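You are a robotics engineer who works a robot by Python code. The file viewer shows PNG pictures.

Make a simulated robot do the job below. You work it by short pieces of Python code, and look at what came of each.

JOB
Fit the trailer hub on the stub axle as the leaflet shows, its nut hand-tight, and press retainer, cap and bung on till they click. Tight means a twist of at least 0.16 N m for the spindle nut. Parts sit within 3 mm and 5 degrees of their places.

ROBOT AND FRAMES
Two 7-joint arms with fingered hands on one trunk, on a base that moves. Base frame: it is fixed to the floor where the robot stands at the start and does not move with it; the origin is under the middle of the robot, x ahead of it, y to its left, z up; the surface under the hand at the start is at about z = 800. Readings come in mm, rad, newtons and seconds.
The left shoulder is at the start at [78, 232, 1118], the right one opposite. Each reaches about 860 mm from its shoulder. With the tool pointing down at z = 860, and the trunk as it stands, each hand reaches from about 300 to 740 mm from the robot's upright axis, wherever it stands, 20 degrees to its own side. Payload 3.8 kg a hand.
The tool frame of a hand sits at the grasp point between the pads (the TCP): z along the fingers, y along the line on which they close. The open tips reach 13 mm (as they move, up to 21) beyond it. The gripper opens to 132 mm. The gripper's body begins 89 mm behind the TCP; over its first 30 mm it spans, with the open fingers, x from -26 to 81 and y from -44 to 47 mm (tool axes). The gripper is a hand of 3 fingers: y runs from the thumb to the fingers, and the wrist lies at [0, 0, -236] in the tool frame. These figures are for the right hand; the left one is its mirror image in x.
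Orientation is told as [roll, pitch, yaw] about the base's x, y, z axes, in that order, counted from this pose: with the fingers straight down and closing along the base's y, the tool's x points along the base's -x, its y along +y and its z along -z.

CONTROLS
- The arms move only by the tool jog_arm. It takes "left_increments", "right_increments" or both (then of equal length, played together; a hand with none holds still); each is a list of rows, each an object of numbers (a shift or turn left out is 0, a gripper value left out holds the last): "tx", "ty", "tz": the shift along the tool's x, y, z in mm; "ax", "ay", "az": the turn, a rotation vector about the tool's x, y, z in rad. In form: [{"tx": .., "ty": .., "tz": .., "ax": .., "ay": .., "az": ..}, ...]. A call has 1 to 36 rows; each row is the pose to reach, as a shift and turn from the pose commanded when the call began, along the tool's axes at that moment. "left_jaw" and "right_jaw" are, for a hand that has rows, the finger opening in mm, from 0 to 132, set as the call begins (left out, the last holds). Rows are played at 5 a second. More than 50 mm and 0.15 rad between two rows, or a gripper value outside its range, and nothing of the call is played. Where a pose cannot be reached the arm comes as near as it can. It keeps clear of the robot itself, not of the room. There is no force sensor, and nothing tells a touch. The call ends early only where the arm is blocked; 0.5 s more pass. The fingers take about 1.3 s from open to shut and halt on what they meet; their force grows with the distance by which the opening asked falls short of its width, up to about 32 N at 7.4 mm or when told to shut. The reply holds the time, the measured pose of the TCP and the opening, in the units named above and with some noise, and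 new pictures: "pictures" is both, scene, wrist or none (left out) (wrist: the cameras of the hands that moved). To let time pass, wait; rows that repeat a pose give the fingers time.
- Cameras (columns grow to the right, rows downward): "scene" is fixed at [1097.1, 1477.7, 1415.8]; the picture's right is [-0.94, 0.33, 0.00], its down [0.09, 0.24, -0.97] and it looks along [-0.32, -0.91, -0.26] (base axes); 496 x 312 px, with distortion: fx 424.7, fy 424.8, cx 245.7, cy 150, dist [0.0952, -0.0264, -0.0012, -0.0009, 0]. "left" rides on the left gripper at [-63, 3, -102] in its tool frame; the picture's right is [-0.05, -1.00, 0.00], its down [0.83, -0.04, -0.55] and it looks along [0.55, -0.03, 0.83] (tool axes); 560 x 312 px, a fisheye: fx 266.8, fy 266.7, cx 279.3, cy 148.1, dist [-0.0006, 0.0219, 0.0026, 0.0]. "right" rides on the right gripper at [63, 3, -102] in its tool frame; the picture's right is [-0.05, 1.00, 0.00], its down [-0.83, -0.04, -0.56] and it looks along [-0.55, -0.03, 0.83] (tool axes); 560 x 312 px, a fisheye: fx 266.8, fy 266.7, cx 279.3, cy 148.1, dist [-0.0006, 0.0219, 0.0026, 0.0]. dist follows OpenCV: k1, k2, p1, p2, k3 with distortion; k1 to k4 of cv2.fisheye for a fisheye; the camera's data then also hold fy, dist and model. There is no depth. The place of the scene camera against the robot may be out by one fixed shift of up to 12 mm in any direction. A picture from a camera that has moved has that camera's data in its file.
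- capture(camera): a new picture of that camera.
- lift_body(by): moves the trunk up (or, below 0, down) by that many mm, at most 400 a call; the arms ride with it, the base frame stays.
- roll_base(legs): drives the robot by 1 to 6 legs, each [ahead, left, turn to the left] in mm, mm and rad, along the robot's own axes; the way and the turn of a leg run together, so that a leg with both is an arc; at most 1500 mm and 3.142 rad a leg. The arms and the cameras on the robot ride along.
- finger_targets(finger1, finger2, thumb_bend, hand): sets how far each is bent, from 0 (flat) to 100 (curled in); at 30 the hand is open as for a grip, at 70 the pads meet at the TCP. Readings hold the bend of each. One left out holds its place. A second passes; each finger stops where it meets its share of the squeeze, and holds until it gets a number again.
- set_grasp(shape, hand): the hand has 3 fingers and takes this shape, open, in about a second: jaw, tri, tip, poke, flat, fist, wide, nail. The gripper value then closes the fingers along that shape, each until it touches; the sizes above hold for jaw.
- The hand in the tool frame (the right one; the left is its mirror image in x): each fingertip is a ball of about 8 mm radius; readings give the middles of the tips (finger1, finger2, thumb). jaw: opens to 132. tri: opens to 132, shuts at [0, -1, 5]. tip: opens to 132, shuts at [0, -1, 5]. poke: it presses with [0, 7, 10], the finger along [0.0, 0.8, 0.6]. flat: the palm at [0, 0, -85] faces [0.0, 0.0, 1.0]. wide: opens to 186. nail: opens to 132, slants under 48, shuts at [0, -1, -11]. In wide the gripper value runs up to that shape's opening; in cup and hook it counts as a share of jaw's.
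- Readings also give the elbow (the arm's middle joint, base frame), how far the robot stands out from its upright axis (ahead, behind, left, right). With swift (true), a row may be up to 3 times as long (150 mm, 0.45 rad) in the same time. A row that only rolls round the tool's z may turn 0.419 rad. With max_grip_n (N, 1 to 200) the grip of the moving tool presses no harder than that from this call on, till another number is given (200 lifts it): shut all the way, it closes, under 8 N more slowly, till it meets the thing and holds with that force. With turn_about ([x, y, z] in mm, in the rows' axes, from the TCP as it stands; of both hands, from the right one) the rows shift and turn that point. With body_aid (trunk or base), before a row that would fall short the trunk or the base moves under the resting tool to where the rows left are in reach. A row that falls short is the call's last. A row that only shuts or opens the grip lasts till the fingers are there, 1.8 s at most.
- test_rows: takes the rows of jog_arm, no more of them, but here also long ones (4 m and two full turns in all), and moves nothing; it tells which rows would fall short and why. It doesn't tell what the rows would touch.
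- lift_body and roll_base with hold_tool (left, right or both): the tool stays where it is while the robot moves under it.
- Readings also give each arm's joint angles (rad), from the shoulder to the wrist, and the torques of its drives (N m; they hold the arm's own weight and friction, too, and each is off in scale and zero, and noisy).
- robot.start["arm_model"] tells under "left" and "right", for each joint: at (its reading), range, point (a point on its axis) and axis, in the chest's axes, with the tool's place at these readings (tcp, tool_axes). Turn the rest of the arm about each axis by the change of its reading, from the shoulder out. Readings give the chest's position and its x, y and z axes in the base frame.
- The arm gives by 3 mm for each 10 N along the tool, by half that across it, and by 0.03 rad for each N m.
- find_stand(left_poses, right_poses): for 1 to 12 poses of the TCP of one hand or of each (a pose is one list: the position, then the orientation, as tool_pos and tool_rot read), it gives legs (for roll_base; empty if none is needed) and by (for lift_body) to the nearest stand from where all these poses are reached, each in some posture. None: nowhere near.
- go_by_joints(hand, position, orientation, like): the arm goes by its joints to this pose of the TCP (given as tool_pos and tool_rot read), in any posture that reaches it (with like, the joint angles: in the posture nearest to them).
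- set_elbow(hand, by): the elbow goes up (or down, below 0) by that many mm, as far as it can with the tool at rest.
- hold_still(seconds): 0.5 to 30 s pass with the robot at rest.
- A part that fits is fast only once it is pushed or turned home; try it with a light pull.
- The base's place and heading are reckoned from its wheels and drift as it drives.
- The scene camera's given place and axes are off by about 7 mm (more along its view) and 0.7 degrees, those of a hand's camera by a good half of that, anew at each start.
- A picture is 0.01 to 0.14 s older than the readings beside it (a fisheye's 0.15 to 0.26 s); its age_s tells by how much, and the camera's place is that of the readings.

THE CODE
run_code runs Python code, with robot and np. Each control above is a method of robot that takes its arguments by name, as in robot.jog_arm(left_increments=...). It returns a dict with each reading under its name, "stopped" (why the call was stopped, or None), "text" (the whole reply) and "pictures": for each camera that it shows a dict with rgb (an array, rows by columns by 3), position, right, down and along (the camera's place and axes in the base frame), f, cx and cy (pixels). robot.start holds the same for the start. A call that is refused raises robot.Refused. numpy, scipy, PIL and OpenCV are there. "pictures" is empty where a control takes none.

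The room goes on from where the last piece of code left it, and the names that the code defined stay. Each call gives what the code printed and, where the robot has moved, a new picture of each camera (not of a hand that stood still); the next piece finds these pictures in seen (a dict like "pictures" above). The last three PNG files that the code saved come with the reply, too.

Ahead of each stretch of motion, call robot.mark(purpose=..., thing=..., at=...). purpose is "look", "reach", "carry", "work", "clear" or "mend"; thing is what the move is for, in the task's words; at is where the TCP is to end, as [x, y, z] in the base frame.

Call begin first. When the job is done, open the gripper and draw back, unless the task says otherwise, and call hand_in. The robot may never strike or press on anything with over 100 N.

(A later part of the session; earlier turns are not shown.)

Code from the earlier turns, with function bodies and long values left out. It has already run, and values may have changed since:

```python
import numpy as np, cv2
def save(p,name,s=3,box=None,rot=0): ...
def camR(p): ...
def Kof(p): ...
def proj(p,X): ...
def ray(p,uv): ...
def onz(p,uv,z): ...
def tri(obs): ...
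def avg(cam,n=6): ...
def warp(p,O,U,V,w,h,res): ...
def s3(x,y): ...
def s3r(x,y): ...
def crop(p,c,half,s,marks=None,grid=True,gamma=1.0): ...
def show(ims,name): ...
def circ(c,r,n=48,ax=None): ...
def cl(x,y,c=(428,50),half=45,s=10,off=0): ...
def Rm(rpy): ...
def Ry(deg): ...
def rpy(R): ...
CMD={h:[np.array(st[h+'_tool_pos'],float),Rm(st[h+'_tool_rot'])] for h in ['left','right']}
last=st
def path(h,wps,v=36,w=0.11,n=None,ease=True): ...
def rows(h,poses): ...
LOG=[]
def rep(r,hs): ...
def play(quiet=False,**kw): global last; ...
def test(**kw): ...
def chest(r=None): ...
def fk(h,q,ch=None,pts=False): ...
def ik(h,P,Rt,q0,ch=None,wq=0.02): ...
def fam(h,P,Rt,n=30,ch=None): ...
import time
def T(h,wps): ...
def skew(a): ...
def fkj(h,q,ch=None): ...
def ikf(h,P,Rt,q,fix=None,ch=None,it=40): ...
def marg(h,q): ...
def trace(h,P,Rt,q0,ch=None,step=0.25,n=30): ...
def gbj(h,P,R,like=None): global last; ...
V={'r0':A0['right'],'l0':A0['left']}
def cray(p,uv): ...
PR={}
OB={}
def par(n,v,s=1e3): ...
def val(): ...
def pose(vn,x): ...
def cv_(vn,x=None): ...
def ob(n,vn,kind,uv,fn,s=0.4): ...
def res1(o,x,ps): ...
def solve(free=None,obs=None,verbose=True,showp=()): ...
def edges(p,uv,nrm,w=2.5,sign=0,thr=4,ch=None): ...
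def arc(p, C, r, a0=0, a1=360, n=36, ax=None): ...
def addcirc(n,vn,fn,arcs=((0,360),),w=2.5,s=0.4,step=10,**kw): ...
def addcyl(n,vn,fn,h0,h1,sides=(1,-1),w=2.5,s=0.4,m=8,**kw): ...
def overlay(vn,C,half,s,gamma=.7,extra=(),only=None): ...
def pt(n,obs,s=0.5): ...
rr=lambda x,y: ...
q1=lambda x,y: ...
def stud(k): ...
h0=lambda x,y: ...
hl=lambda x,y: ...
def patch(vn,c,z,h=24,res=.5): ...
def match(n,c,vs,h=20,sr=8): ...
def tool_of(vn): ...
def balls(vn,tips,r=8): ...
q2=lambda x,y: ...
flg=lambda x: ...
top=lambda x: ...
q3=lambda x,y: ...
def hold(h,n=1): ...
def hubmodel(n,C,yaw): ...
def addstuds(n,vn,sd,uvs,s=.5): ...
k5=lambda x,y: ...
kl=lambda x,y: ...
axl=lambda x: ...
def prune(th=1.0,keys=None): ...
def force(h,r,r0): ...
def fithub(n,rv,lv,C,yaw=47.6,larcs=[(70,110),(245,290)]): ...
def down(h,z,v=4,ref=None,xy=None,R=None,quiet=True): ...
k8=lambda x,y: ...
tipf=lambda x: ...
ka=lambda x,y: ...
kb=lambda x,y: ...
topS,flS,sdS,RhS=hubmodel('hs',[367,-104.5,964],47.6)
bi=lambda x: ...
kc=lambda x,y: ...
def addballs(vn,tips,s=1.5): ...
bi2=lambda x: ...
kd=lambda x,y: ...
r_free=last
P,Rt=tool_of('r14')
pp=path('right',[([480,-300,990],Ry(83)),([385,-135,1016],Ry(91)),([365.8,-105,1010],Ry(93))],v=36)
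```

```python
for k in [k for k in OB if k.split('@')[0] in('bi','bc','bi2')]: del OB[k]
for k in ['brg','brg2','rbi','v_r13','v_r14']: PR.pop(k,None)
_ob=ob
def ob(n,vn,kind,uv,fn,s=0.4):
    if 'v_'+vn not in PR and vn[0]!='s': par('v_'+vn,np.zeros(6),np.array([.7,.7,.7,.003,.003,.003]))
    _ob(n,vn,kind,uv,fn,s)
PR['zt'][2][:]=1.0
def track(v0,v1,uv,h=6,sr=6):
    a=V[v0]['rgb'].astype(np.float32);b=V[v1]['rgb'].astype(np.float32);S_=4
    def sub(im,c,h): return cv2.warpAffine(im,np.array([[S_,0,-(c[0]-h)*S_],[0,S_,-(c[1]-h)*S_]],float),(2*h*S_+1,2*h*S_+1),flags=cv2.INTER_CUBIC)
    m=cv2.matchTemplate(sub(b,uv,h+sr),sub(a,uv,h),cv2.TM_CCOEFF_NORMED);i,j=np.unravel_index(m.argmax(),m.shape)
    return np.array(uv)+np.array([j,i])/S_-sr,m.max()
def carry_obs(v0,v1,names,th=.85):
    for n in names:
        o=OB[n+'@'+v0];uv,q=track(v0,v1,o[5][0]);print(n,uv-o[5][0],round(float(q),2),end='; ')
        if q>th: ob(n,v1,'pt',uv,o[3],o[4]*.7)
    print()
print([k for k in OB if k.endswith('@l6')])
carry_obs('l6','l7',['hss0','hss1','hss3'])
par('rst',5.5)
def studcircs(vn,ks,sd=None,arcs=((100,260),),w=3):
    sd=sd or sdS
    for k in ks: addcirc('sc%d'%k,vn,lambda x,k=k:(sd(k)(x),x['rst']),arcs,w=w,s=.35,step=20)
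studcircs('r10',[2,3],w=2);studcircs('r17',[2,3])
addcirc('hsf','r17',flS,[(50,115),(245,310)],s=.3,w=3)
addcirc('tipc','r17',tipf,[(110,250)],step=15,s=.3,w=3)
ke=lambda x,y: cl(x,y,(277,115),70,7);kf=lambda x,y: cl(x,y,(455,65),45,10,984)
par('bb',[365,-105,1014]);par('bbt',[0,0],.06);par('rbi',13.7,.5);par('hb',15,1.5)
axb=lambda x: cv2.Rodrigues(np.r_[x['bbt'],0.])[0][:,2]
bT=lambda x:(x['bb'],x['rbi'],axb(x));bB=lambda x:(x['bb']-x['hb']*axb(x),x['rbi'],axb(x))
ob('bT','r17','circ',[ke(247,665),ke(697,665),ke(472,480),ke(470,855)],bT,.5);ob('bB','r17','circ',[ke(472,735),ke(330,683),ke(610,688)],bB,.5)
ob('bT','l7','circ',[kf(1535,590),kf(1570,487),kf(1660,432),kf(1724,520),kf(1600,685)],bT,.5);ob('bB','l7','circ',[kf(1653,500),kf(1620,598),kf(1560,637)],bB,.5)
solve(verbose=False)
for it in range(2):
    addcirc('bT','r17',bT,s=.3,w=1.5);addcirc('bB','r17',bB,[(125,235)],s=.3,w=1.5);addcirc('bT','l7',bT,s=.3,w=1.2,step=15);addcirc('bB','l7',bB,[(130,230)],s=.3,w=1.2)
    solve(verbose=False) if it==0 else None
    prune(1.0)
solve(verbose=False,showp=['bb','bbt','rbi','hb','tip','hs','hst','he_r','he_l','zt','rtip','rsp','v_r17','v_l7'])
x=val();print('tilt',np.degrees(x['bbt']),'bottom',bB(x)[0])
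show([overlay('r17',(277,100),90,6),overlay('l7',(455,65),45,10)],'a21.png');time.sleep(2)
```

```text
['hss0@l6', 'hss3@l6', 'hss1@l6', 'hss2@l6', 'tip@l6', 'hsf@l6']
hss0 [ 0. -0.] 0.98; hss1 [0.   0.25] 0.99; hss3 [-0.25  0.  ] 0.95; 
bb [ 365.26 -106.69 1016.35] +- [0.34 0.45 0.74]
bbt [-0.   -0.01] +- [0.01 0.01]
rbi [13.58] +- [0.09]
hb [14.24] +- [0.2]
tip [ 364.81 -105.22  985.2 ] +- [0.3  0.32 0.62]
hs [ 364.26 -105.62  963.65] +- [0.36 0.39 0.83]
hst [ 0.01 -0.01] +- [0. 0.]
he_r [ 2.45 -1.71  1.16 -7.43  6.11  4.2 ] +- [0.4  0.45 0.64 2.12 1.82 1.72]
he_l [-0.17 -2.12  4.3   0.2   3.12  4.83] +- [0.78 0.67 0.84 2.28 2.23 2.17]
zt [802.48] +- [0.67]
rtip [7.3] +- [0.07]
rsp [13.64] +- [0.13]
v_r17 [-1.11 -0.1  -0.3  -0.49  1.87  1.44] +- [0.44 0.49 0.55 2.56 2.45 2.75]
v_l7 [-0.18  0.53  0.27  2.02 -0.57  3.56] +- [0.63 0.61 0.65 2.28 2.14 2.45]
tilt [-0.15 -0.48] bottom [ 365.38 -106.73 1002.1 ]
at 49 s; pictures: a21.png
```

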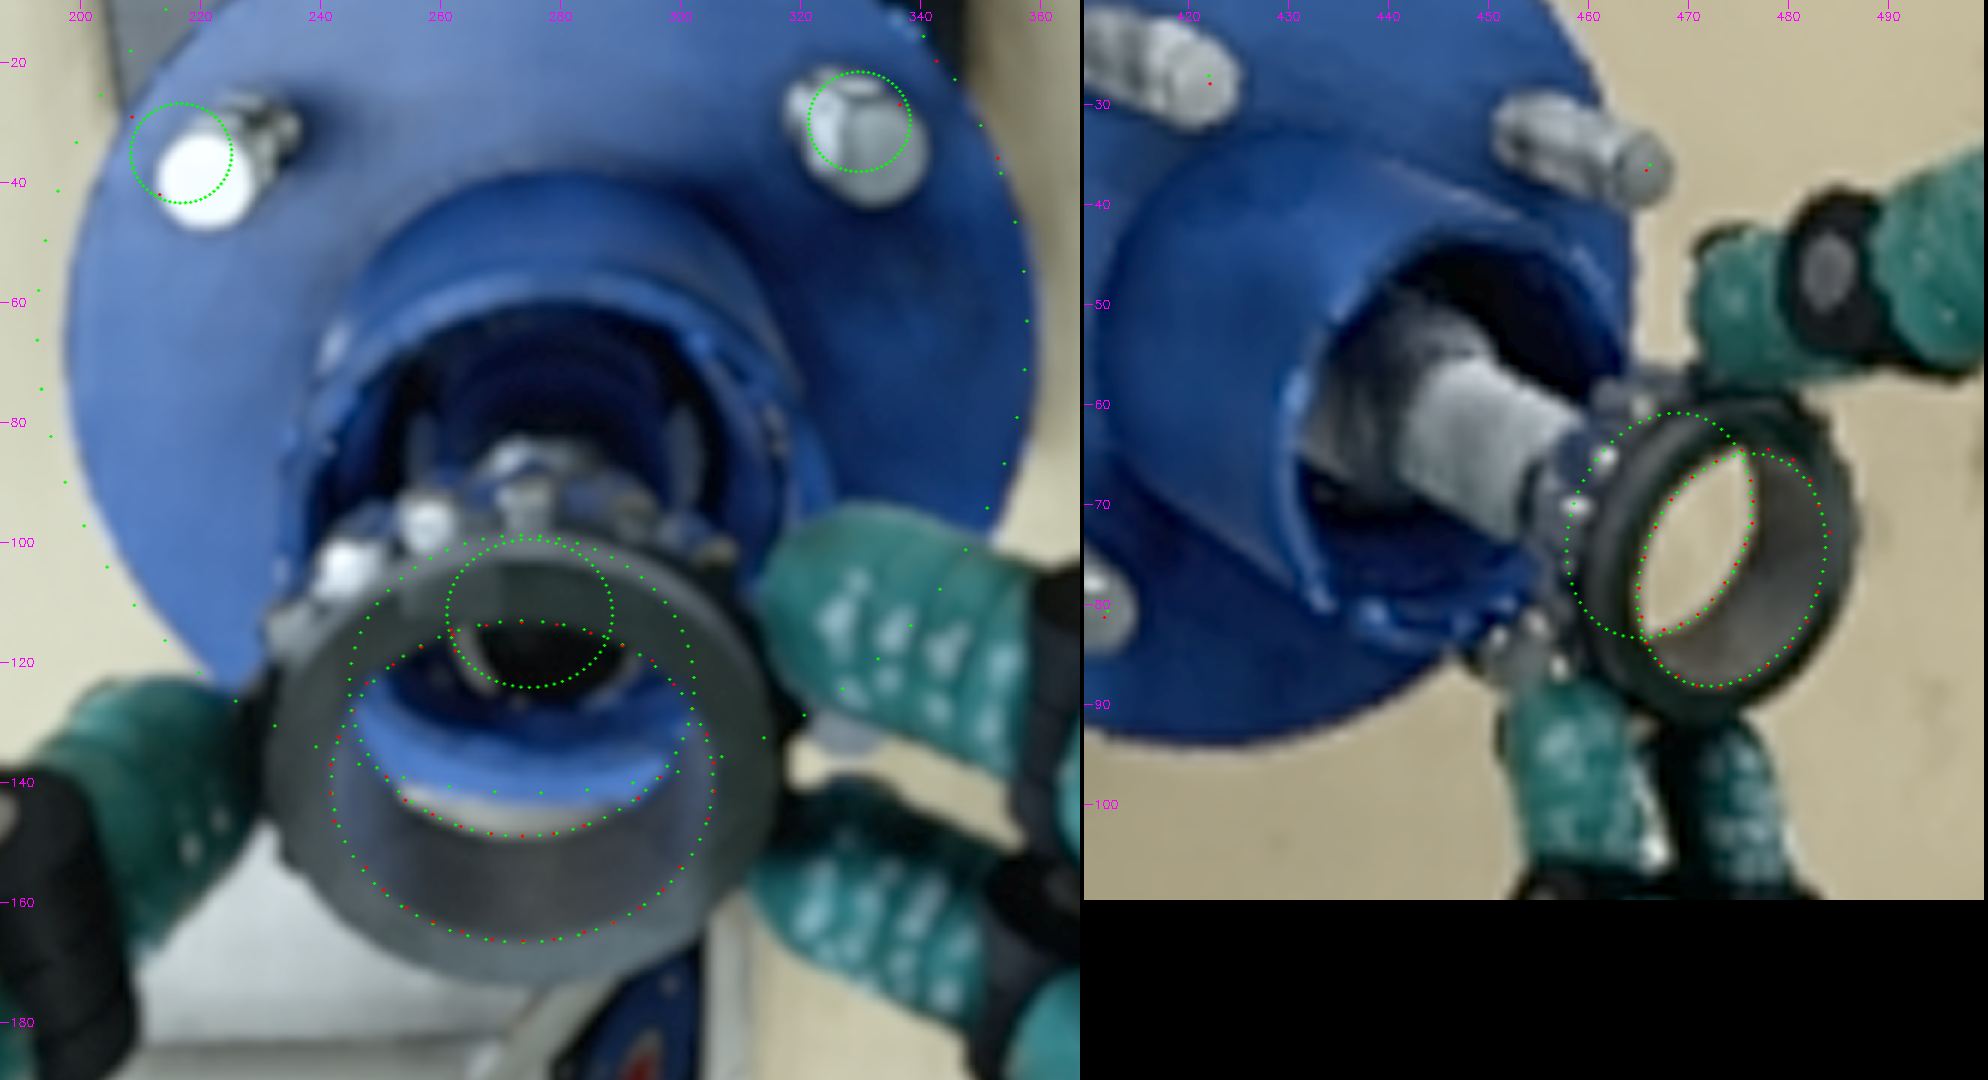

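```python
VS=np.array([1.2,1.2,1.2,.004,.004,.004])
for k in [k for k in PR if k.startswith('v_')]: PR[k][2]=VS.copy()
def ob(n,vn,kind,uv,fn,s=0.4):
    if 'v_'+vn not in PR and vn[0]!='s': par('v_'+vn,np.zeros(6),VS.copy())
    _ob(n,vn,kind,uv,fn,s)
for k in ['sc2@r17','sc3@r17','hsf@r17','tipc@r17']: OB.pop(k,None)
kg=lambda x,y: cl(x,y,(277,100),90,6)
addstuds('hs','r17',sdS,[kg(205,182),kg(876,158)])
loc=lambda *vs:[k for k in OB if k.split('@')[1] in vs]
solve(['v_r17','v_l7','bb','bbt'],loc('r17','l7'),False)
addcirc('hsf','r17',flS,[(50,115),(245,310)],s=.3,w=3);addcirc('tipc','r17',tipf,[(120,240)],step=15,s=.4,w=1.5)
solve(verbose=False,showp=['bb','bbt','rbi','hb','tip','hs','hst','he_r','he_l','zt','rtip','rsp','v_r17','v_r10','v_r8','v_r5','v_l7'])
x=val();print('tilt',np.degrees(x['bbt']),'bottom',bB(x)[0])
show([overlay('r17',(277,100),90,6),overlay('l7',(455,65),45,10)],'a22.png');time.sleep(2)
```

```text
bb [ 366.05 -108.1  1014.67] +- [0.36 0.45 0.77]
bbt [-0.   -0.02] +- [0.01 0.01]
rbi [13.91] +- [0.09]
hb [14.7] +- [0.2]
tip [ 364.68 -105.07  985.18] +- [0.32 0.34 0.65]
hs [ 364.09 -105.19  963.29] +- [0.38 0.43 0.88]
hst [0.01 0.  ] +- [0. 0.]
he_r [ 2.59 -1.84  0.86 -6.36  4.63  3.16] +- [0.55 0.59 0.75 2.4  2.1  1.98]
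he_l [-0.23 -2.61  3.79 -2.74  3.03  2.76] +- [1.   0.89 1.04 2.54 2.54 2.51]
zt [802.39] +- [0.7]
rtip [7.29] +- [0.07]
rsp [13.63] +- [0.13]
v_r17 [-0.94 -1.59 -2.67  2.09 -5.86 -5.47] +- [0.61 0.65 0.67 3.16 2.86 3.19]
v_r10 [-0.46 -0.56  1.54 -3.18  3.28  1.2 ] +- [0.6  0.6  0.65 3.06 2.86 2.81]
v_r8 [ 1.13  1.44  0.76 -1.03  1.07 -0.26] +- [0.61 0.61 1.01 3.82 3.83 3.99]
v_r5 [-0.28 -0.53 -0.63  0.22  0.26  2.42] +- [0.76 1.   0.84 3.65 3.34 3.72]
v_l7 [-0.31  0.12 -0.04  0.69  0.25  1.55] +- [1.   0.96 1.03 2.97 2.95 3.18]
tilt [-0.02 -1.03] bottom [ 366.32 -108.11  999.98]
at 49 s; pictures: a22.png
```

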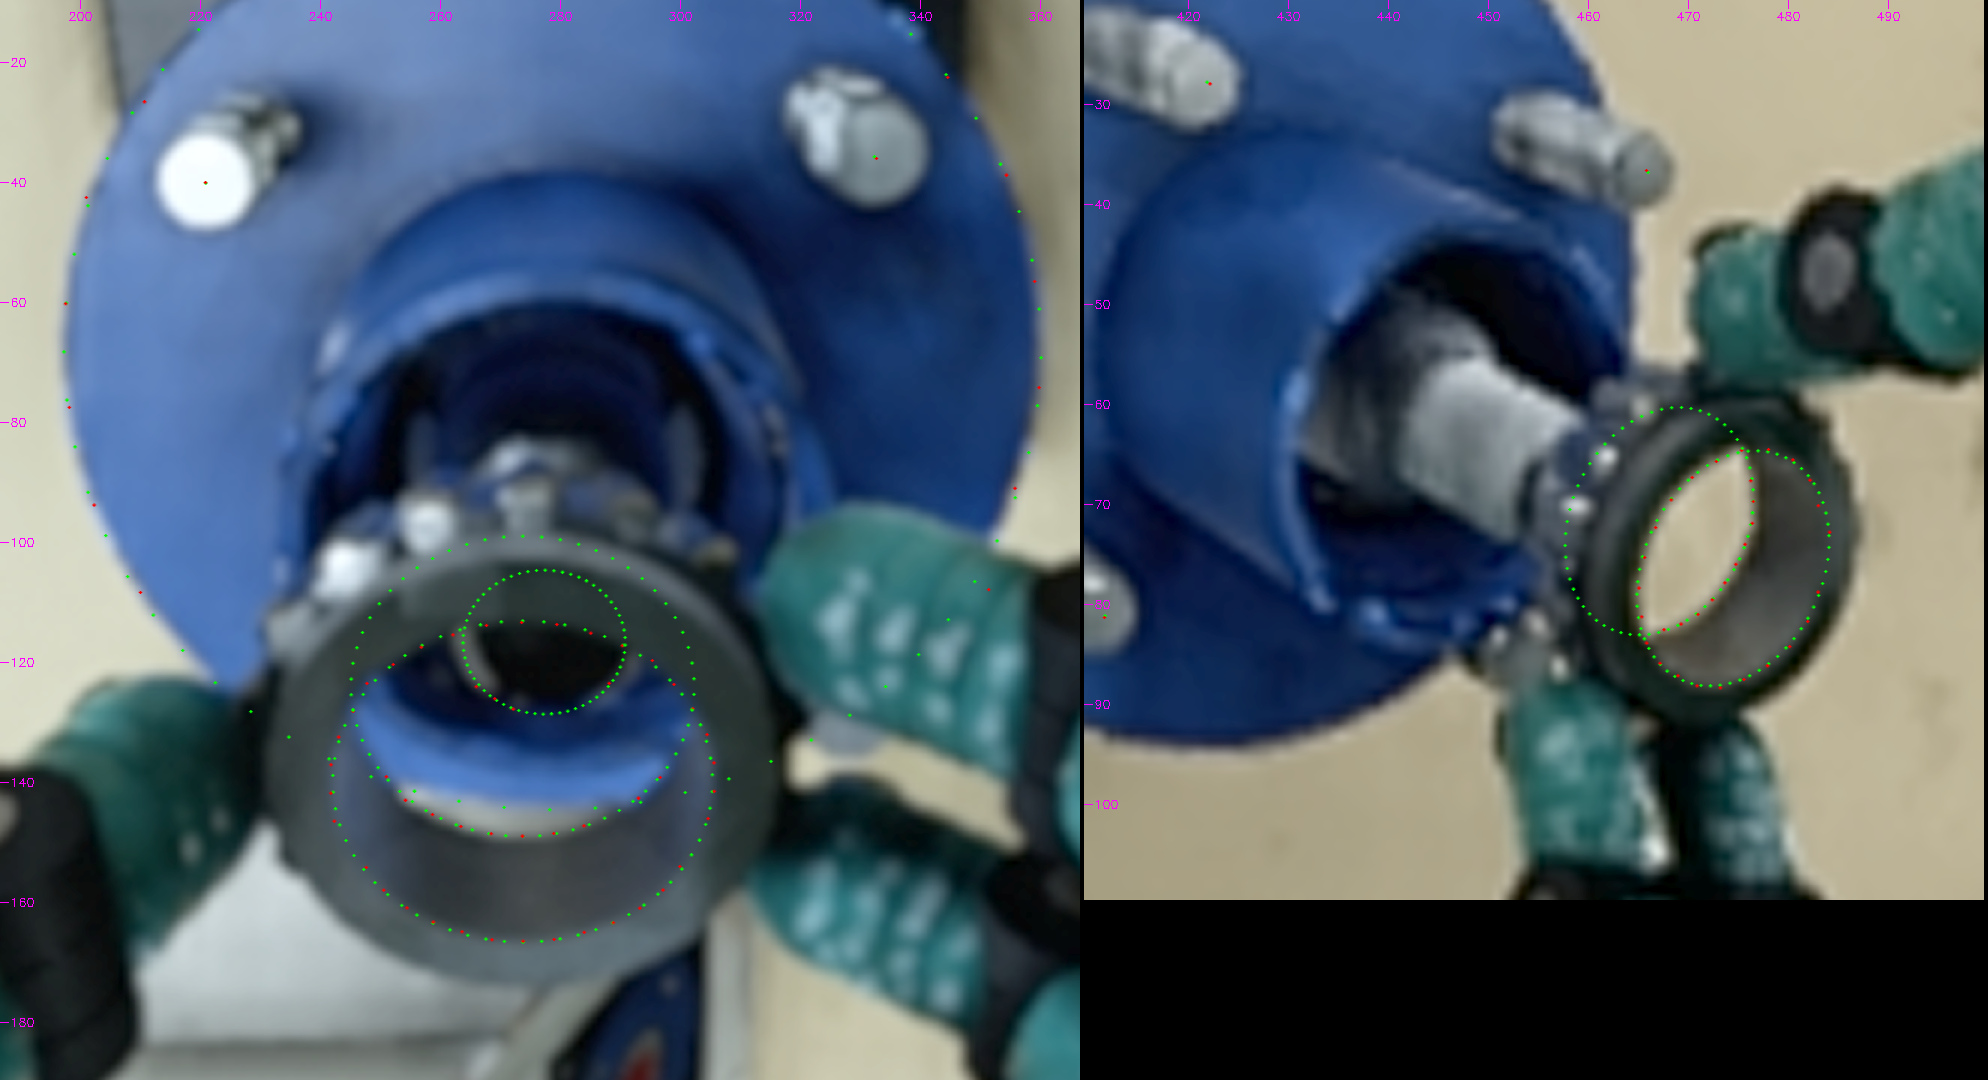

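```python
XY=CMD['right'][0][:2]+[-1.5,3.0]
play(right=path('right',[([*XY,1000],None),([*XY,981],None)],v=7));r_free=last
V['r18']=avg('right',6);V['l8']=avg('left',8);print(tool_of('r18')[0])
show([crop(V['r18'],(277,110),100,5,gamma=.7),crop(V['l8'],(445,60),45,10,gamma=.7)],'a23.png');time.sleep(2)
```

```text
right pos [ 364.1 -101.1  980.8] err [-0.2  0.9 -0.2] rpy° [ 0.23  0.   92.82] w 37.9 bend [59.0, 59.0, 59.0]
   q [2.183, 1.127, -1.326, 2.217, -1.201, 1.52, 1.518] tq [12.97, 2.61, 5.53, -1.93, -0.05, 0.0, 0.0] elb [336.7, -397.5, 1222.2]
   t 50.2 stopped None chest [33.5, -0.4, 1100.8]
[ 363.   -101.62  979.24]
at 50 s; pictures: scene, right, a23.png
```

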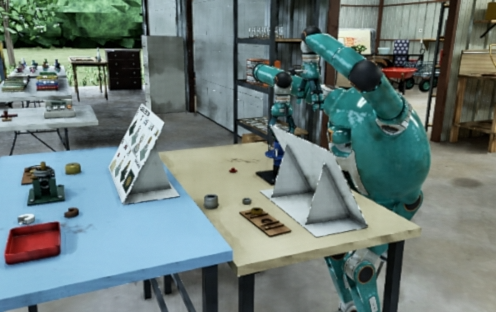

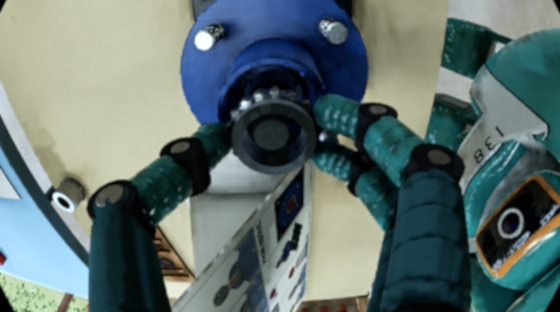

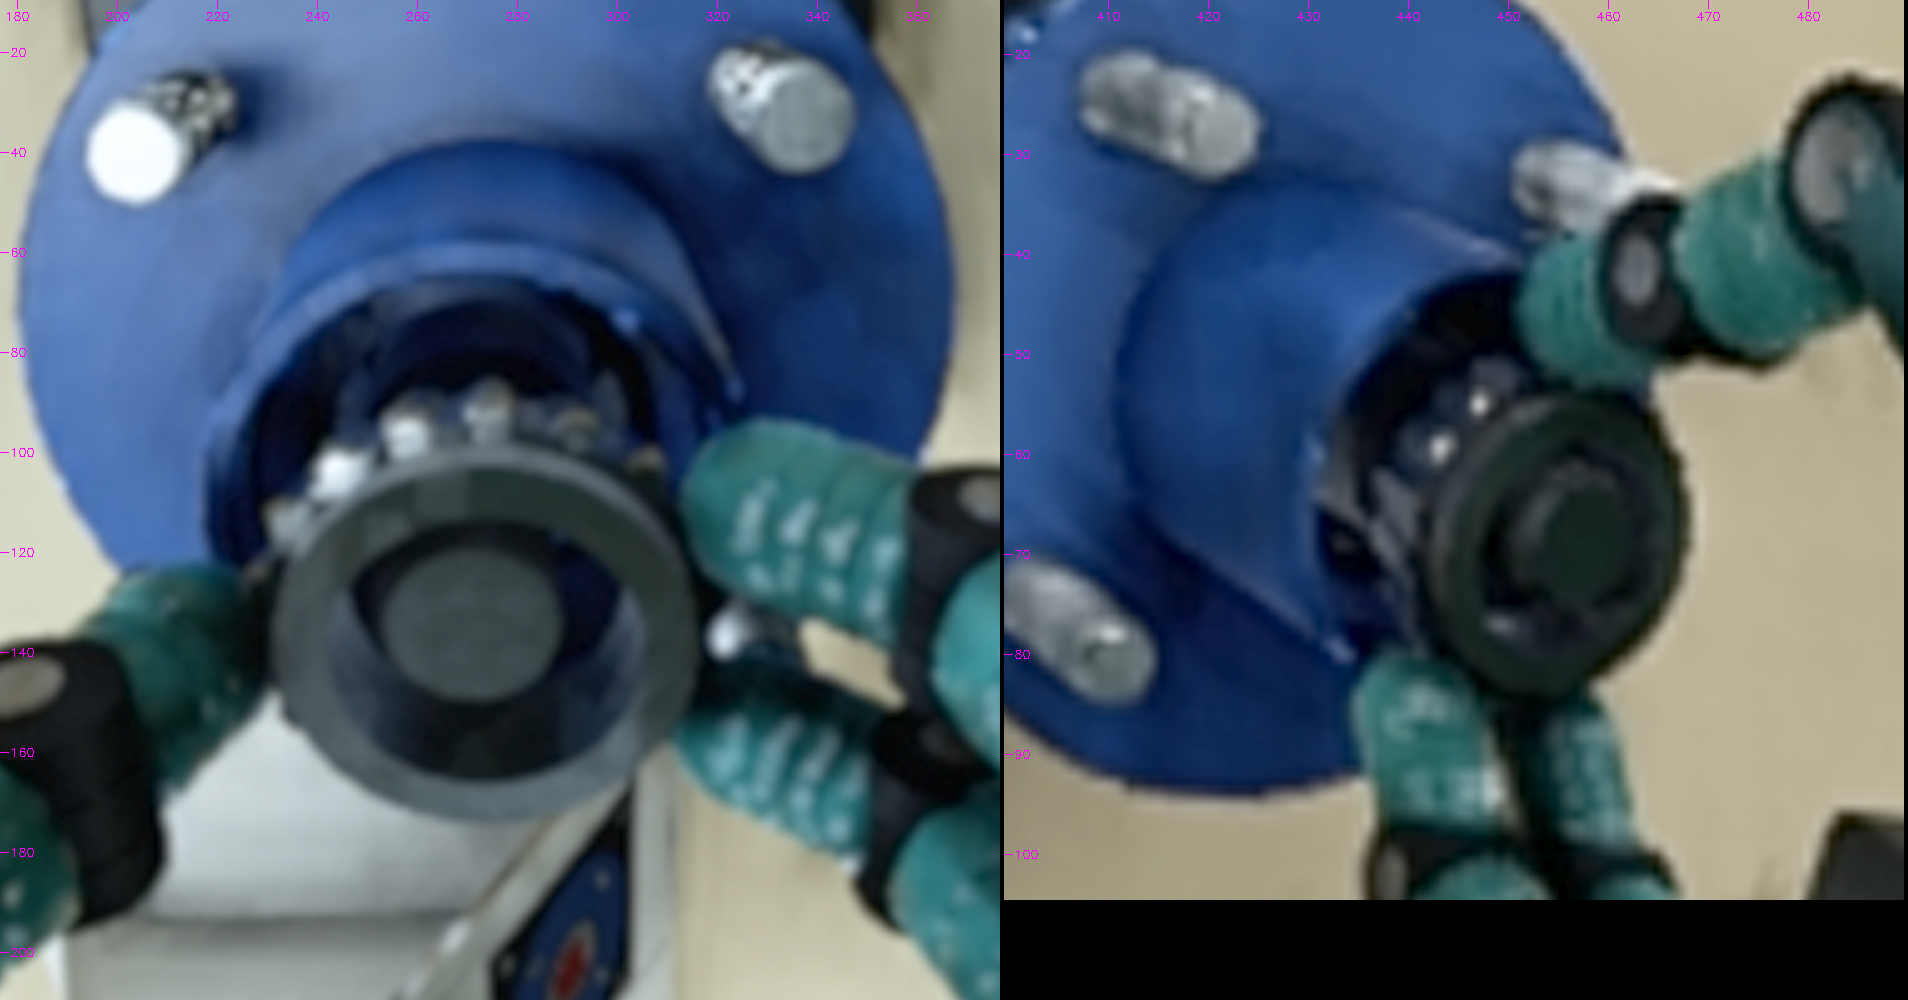

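```python
kh=lambda x,y: cl(x,y,(277,110),100,5);ki=lambda x,y: cl(x,y,(445,60),45,10,1004)
addstuds('hs','r18',sdS,[kh(133,156),kh(803,122)]);carry_obs('l6','l8',['hss0','hss1'])
ob('tipc','r18','circ',[kh(383,625),kh(564,625),kh(473,548),kh(473,702)],tipf,.5)
par('b2',[365,-105,984]);b2=lambda x:(x['b2'],x['rbi'],axb(x));par('rbo',18.6,1);b2o=lambda x:(x['b2'],x['rbo'],axb(x))
ob('b2','r18','circ',[kh(329,650),kh(644,650),kh(486,519),kh(486,782)],b2,.5)
ob('b2o','l8','circ',[ki(1688,520),ki(1610,660),ki(1530,697),ki(1590,397)],b2o,1.)
ob('b2','l8','circ',[ki(1473,600),ki(1510,490),ki(1590,440),ki(1655,520),ki(1540,652)],b2,.8)
fr=['v_r18','v_l8','b2','rbo']
solve(fr,loc('r18','l8'),False)
addcirc('hsf','r18',flS,[(50,105),(255,310)],s=.3,w=3);addcirc('tipc','r18',tipf,step=15,s=.3,w=1.5);addcirc('b2','r18',b2,s=.3,w=1.5);addcirc('b2o','r18',b2o,[(110,250)],s=.3,w=2);addcirc('b2o','l8',b2o,[(130,230)],s=.3,w=1.5)
solve(fr,loc('r18','l8'),True,fr);x=val();print('offset',x['b2']-x['tip'])
for v in ['r17','r18']:
    c,R=pose(v,x);print(v,'camera',c,'given',V[v]['position'])
show([overlay('r18',(277,110),100,5),overlay('l8',(445,60),45,10)],'a24.png');time.sleep(2)
```

```text
hss0 [ 0. -0.] 0.99; hss1 [-0.25  0.  ] 0.99; 
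rms {'hss3@r18': 0.43, 'hss2@r18': 0.4, 'hss0@l8': 0.02, 'hss1@l8': 0.25, 'tipc@r18': 0.57, 'b2@r18': 0.35, 'b2o@l8': 0.1, 'b2@l8': 0.58, 'hsf@r18': 0.3, 'b2o@r18': 0.43}
v_r18 [-1.1   2.18 -3.61 -3.68  1.2   2.24] +- [0.26 0.3  0.23 2.36 1.99 2.61]
v_l8 [ 0.15 -0.19  0.28 -0.93  0.67 -1.36] +- [0.97 0.94 1.01 2.86 2.69 3.21]
b2 [ 363.3  -102.06  985.09] +- [0.1  0.21 0.32]
rbo [18.84] +- [0.11]
offset [-1.38  3.01 -0.1 ]
r17 camera [ 363.54 -170.96 1113.31] given [ 365.2 -167.1 1113.7]
r18 camera [ 361.61 -165.64 1083.58] given [ 363.1 -164.4 1081.1]
at 50 s; pictures: a24.png
```

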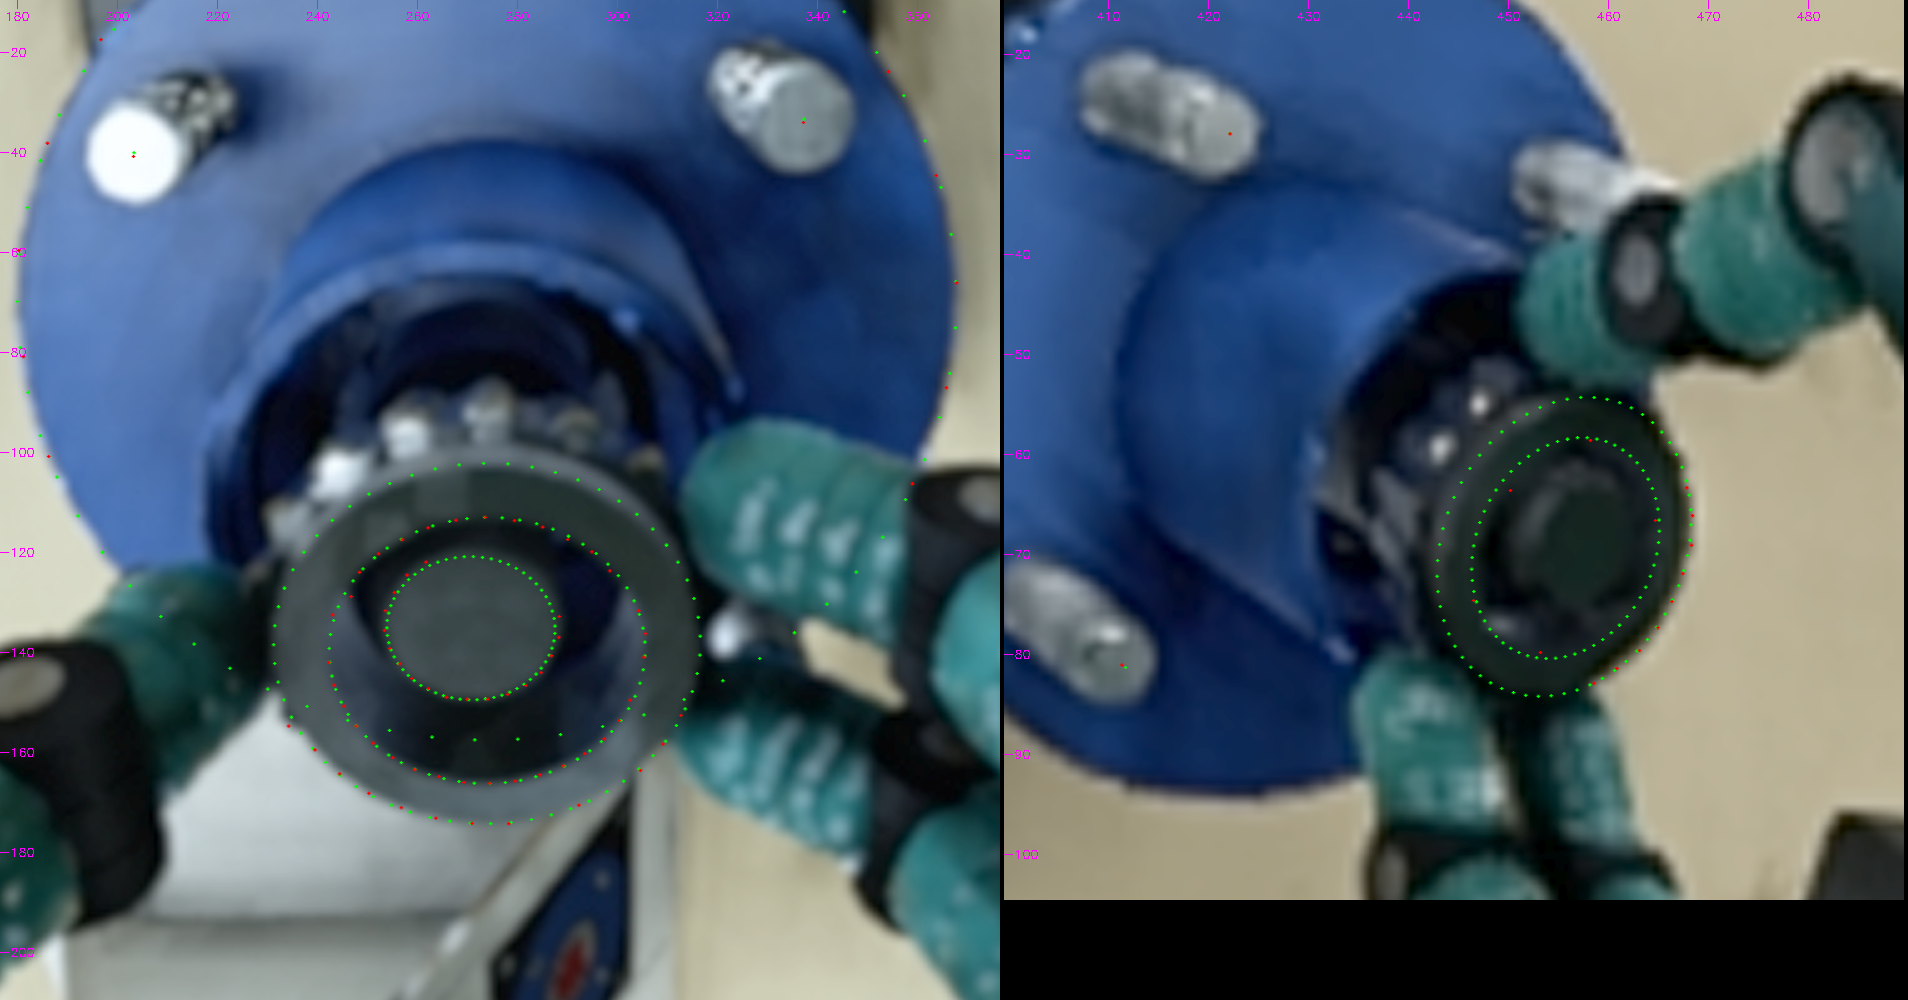

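```python
r=robot.capture(camera='right');print(r['text'],r['pictures']['right']['age_s'],r['pictures']['right']['position'],V['r18']['position'],seen['right']['position'],seen['right']['age_s'])
V['r19']=avg('right',6);V['l9']=avg('left',6)
for uv in [kh(133,156),kh(803,122),kh(473,625)]: print(track('r18','r19',uv,h=14)[0]-uv)
print(track('l8','l9',ki(1560,545),h=14)[0]-ki(1560,545))
```

```text
taken 0.228 [ 363.1 -164.4 1081.1] [ 363.1 -164.4 1081.1] [ 363.1 -164.4 1081.1] 0.228
[0. 0.]
[0. 0.]
[0. 0.]
[0. 0.]
at 50 s; pictures: none, as the robot has not moved
```

```python
def settle(hs=(),t=0.5):
    global last
    last=robot.hold_still(seconds=t);LOG.append(last)
    if hs: rep(last,hs)
    return last
XY=XY+[1.35,-2.9]
play(right=path('right',[([*XY,977],None)],n=3),quiet=True);settle(['right']);print(force('right',last,r_free))
V['r19']=avg('right',6);V['l9']=avg('left',8);print(tool_of('r19')[0])
par('b3',[364.7,-105,980]);b3=lambda x:(x['b3'],x['rbi'],axb(x));b3o=lambda x:(x['b3'],x['rbo'],axb(x))
carry_obs('l6','l9',['hss0','hss1'])
for w in [4,1.5]:
    addcirc('hsf','r19',flS,[(50,105),(255,310)],s=.3,w=w);addcirc('tipc','r19',tipf,step=15,s=.3,w=w);addcirc('b3','r19',b3,s=.3,w=min(w,2.5));addcirc('b3o','r19',b3o,[(110,250)],s=.3,w=w);addcirc('b3o','l9',b3o,[(130,230)],s=.3,w=min(w,2))
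    fr=['v_r19','v_l9','b3'];solve(fr,loc('r19','l9'),w<2,fr if w<2 else ())
x=val();print('offset',x['b3']-x['tip'])
show([overlay('r19',(277,110),100,5),overlay('l9',(445,60),45,10)],'a25.png');time.sleep(2)
```

```text
right pos [ 366.4 -102.8  977.5] err [0.75 2.1  0.5 ] rpy° [ 0.23  0.   92.82] w 37.9 bend [59.0, 59.0, 59.0]
   q [2.173, 1.133, -1.332, 2.217, -1.213, 1.517, 1.511] tq [13.19, 2.5, 5.63, -1.87, 0.0, 0.05, -0.03] elb [336.2, -403.2, 1220.1]
   t 51.6 stopped None chest [33.5, -0.4, 1100.8]
[ 0.24  0.18 -0.55]
[ 366.3  -102.7   976.09]
hss0 [-0.25 -0.  ] 0.99; hss1 [-0.25  0.  ] 0.99; 
rms {'hss0@l9': 0.08, 'hss1@l9': 0.26, 'hsf@r19': 0.26, 'tipc@r19': 0.61, 'b3@r19': 0.35, 'b3o@r19': 0.45, 'b3o@l9': 0.12}
v_r19 [ 0.67  0.5  -1.87  1.84  2.15  0.76] +- [0.3  0.29 0.22 2.4  2.38 3.36]
v_l9 [ 0.3  -0.26  0.35 -0.73  0.6  -1.64] +- [0.97 0.95 1.02 2.9  2.69 3.24]
b3 [ 364.69 -104.11  979.16] +- [0.1  0.2  0.28]
offset [ 0.    0.96 -6.03]
at 52 s; pictures: scene, right, a25.png
```

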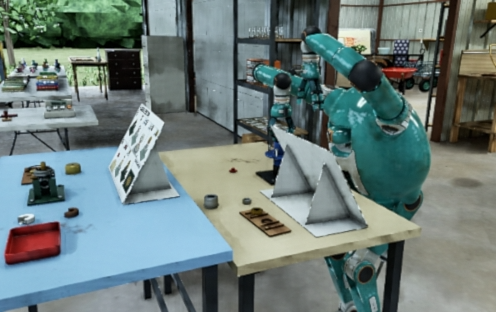

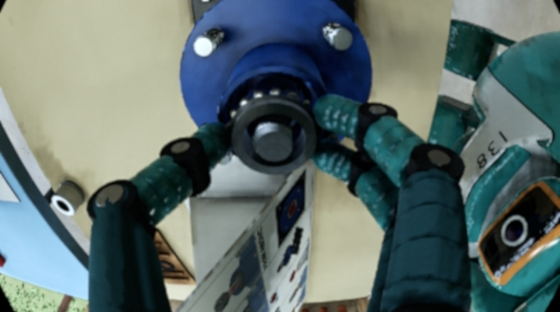

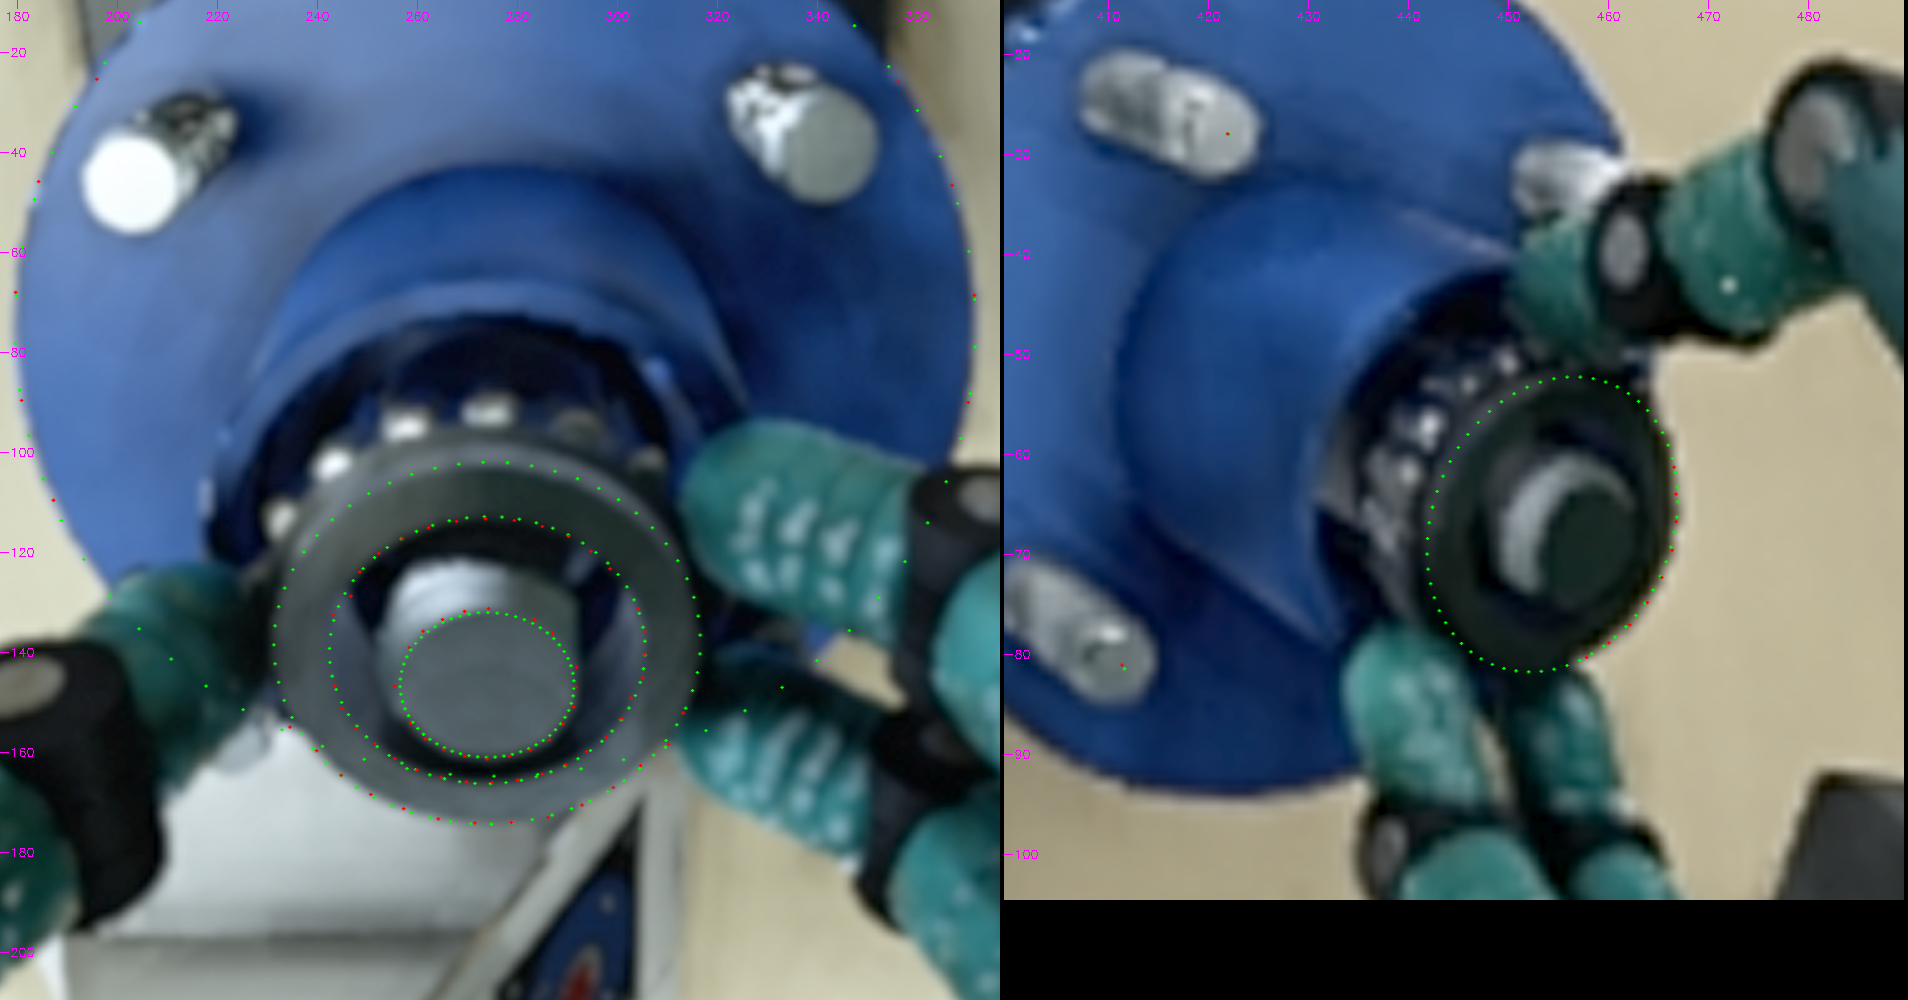

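```python
XY=XY+[0,-1.1]
F,e=down('right',974.5,2,r_free,XY)
robot.mark(purpose='clear',thing='outer bearing',at=[366,-105,1025])
play(right=hold('right',2),right_jaw=52)
V['r20']=avg('right',6);V['l10']=avg('left',8)
show([crop(V['r20'],(277,110),100,5,gamma=.6),crop(V['l10'],(445,60),45,10,gamma=.6)],'a26.png');time.sleep(2)
```

```text
z 974.5 err [-0.15  0.7   1.6 ] F [0.4 0.8 0.4] w 37.9 rpy [ 0.2  0.  92.8] 
right pos [ 365.4 -105.5  976. ] err [-0.25  0.5   1.5 ] rpy° [ 0.23  0.   92.82] w 52.0 bend [55.0, 55.0, 54.0]
   q [2.169, 1.14, -1.332, 2.224, -1.216, 1.513, 1.51] tq [12.75, 3.15, 5.37, -1.76, 0.0, 0.06, -0.04] elb [334.1, -403.6, 1218.3]
   t 53.6 stopped None chest [33.5, -0.4, 1100.8]
at 54 s; pictures: scene, right, a26.png
```

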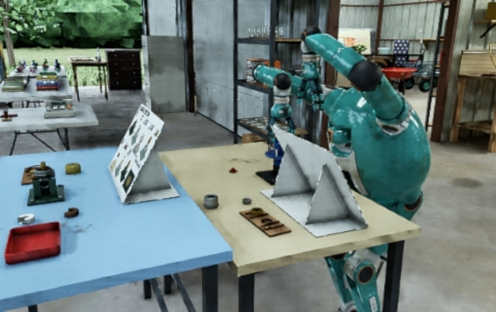

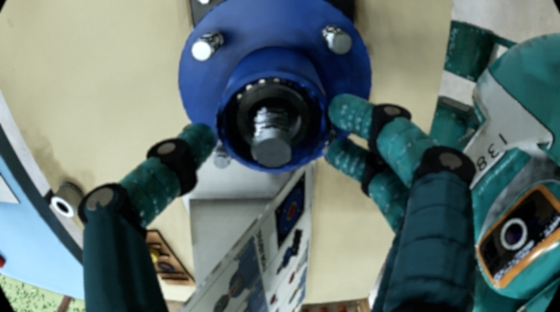

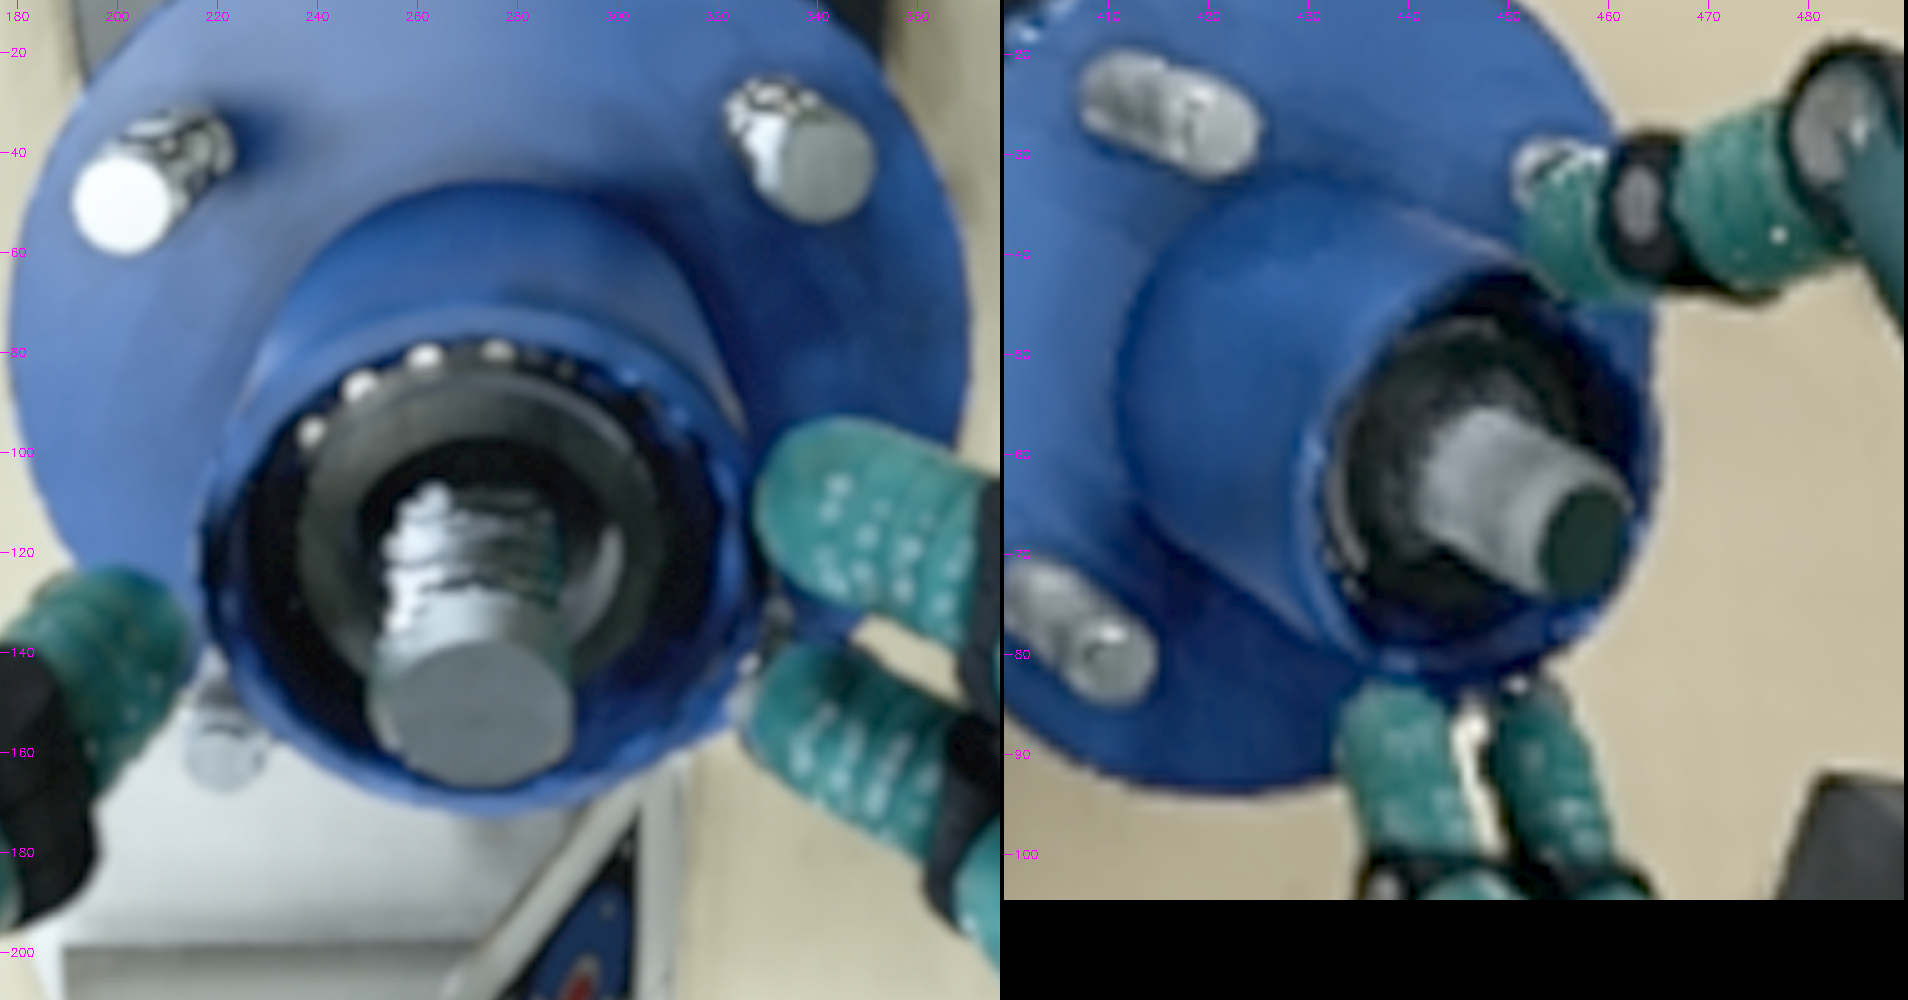

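```python
par('b4',[364.7,-105,955]);par('b4t',[0,0],.06);ax4=lambda x: cv2.Rodrigues(np.r_[x['b4t'],0.])[0][:,2]
b4=lambda x:(x['b4'],x['rbi'],ax4(x));b4o=lambda x:(x['b4'],x['rbo'],ax4(x))
addstuds('hs','r20',sdS,[kh(122,206),kh(822,166),kh(224,757)]);carry_obs('l6','l10',['hss0','hss1'])
ob('b4','r20','circ',[kh(360,530),kh(490,437),kh(622,540),kh(398,470),kh(580,470)],b4,.5)
ob('b4o','r20','circ',[kh(299,530),kh(660,540),kh(345,650),kh(620,650),kh(480,389)],b4o,.5)
ob('b4o','l10','circ',[ki(1343,480),ki(1365,565),ki(1430,345),ki(1480,325)],b4o,.8)
addcirc('hsf','r20',flS,[(50,105),(255,310)],s=.3,w=4);addcirc('tipc','r20',tipf,step=15,s=.3,w=4)
fr=['v_r20','v_l10','b4','b4t'];solve(fr,loc('r20','l10'),True,fr);x=val();print(x['b4']-x['tip'],x['b4']-x['hs'],np.degrees(x['b4t']))
show([overlay('r20',(277,110),100,5,.5),overlay('l10',(445,60),45,10,.5)],'a27.png');time.sleep(2)
```

```text
hss0 [ 0. -0.] 0.99; hss1 [0.   0.25] 0.98; 
rms {'hss3@r20': 0.4, 'hss2@r20': 0.2, 'hss0@r20': 0.86, 'hss0@l10': 0.01, 'hss1@l10': 0.11, 'b4@r20': 0.81, 'b4o@r20': 0.84, 'b4o@l10': 0.81, 'hsf@r20': 0.65, 'tipc@r20': 1.76}
v_r20 [ 0.18  0.31 -2.61 -1.4   2.15  6.54] +- [0.27 0.32 0.24 2.57 1.91 2.41]
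v_l10 [-0.02 -0.08  0.09 -0.14  0.05 -0.54] +- [0.98 0.96 1.06 2.89 2.72 3.34]
b4 [ 364.46 -104.29  955.95] +- [0.17 0.55 1.  ]
b4t [-0.06 -0.04] +- [0.03 0.03]
[ -0.22   0.79 -29.23] [ 0.38  0.91 -7.34] [-3.44 -2.06]
at 54 s; pictures: a27.png
```

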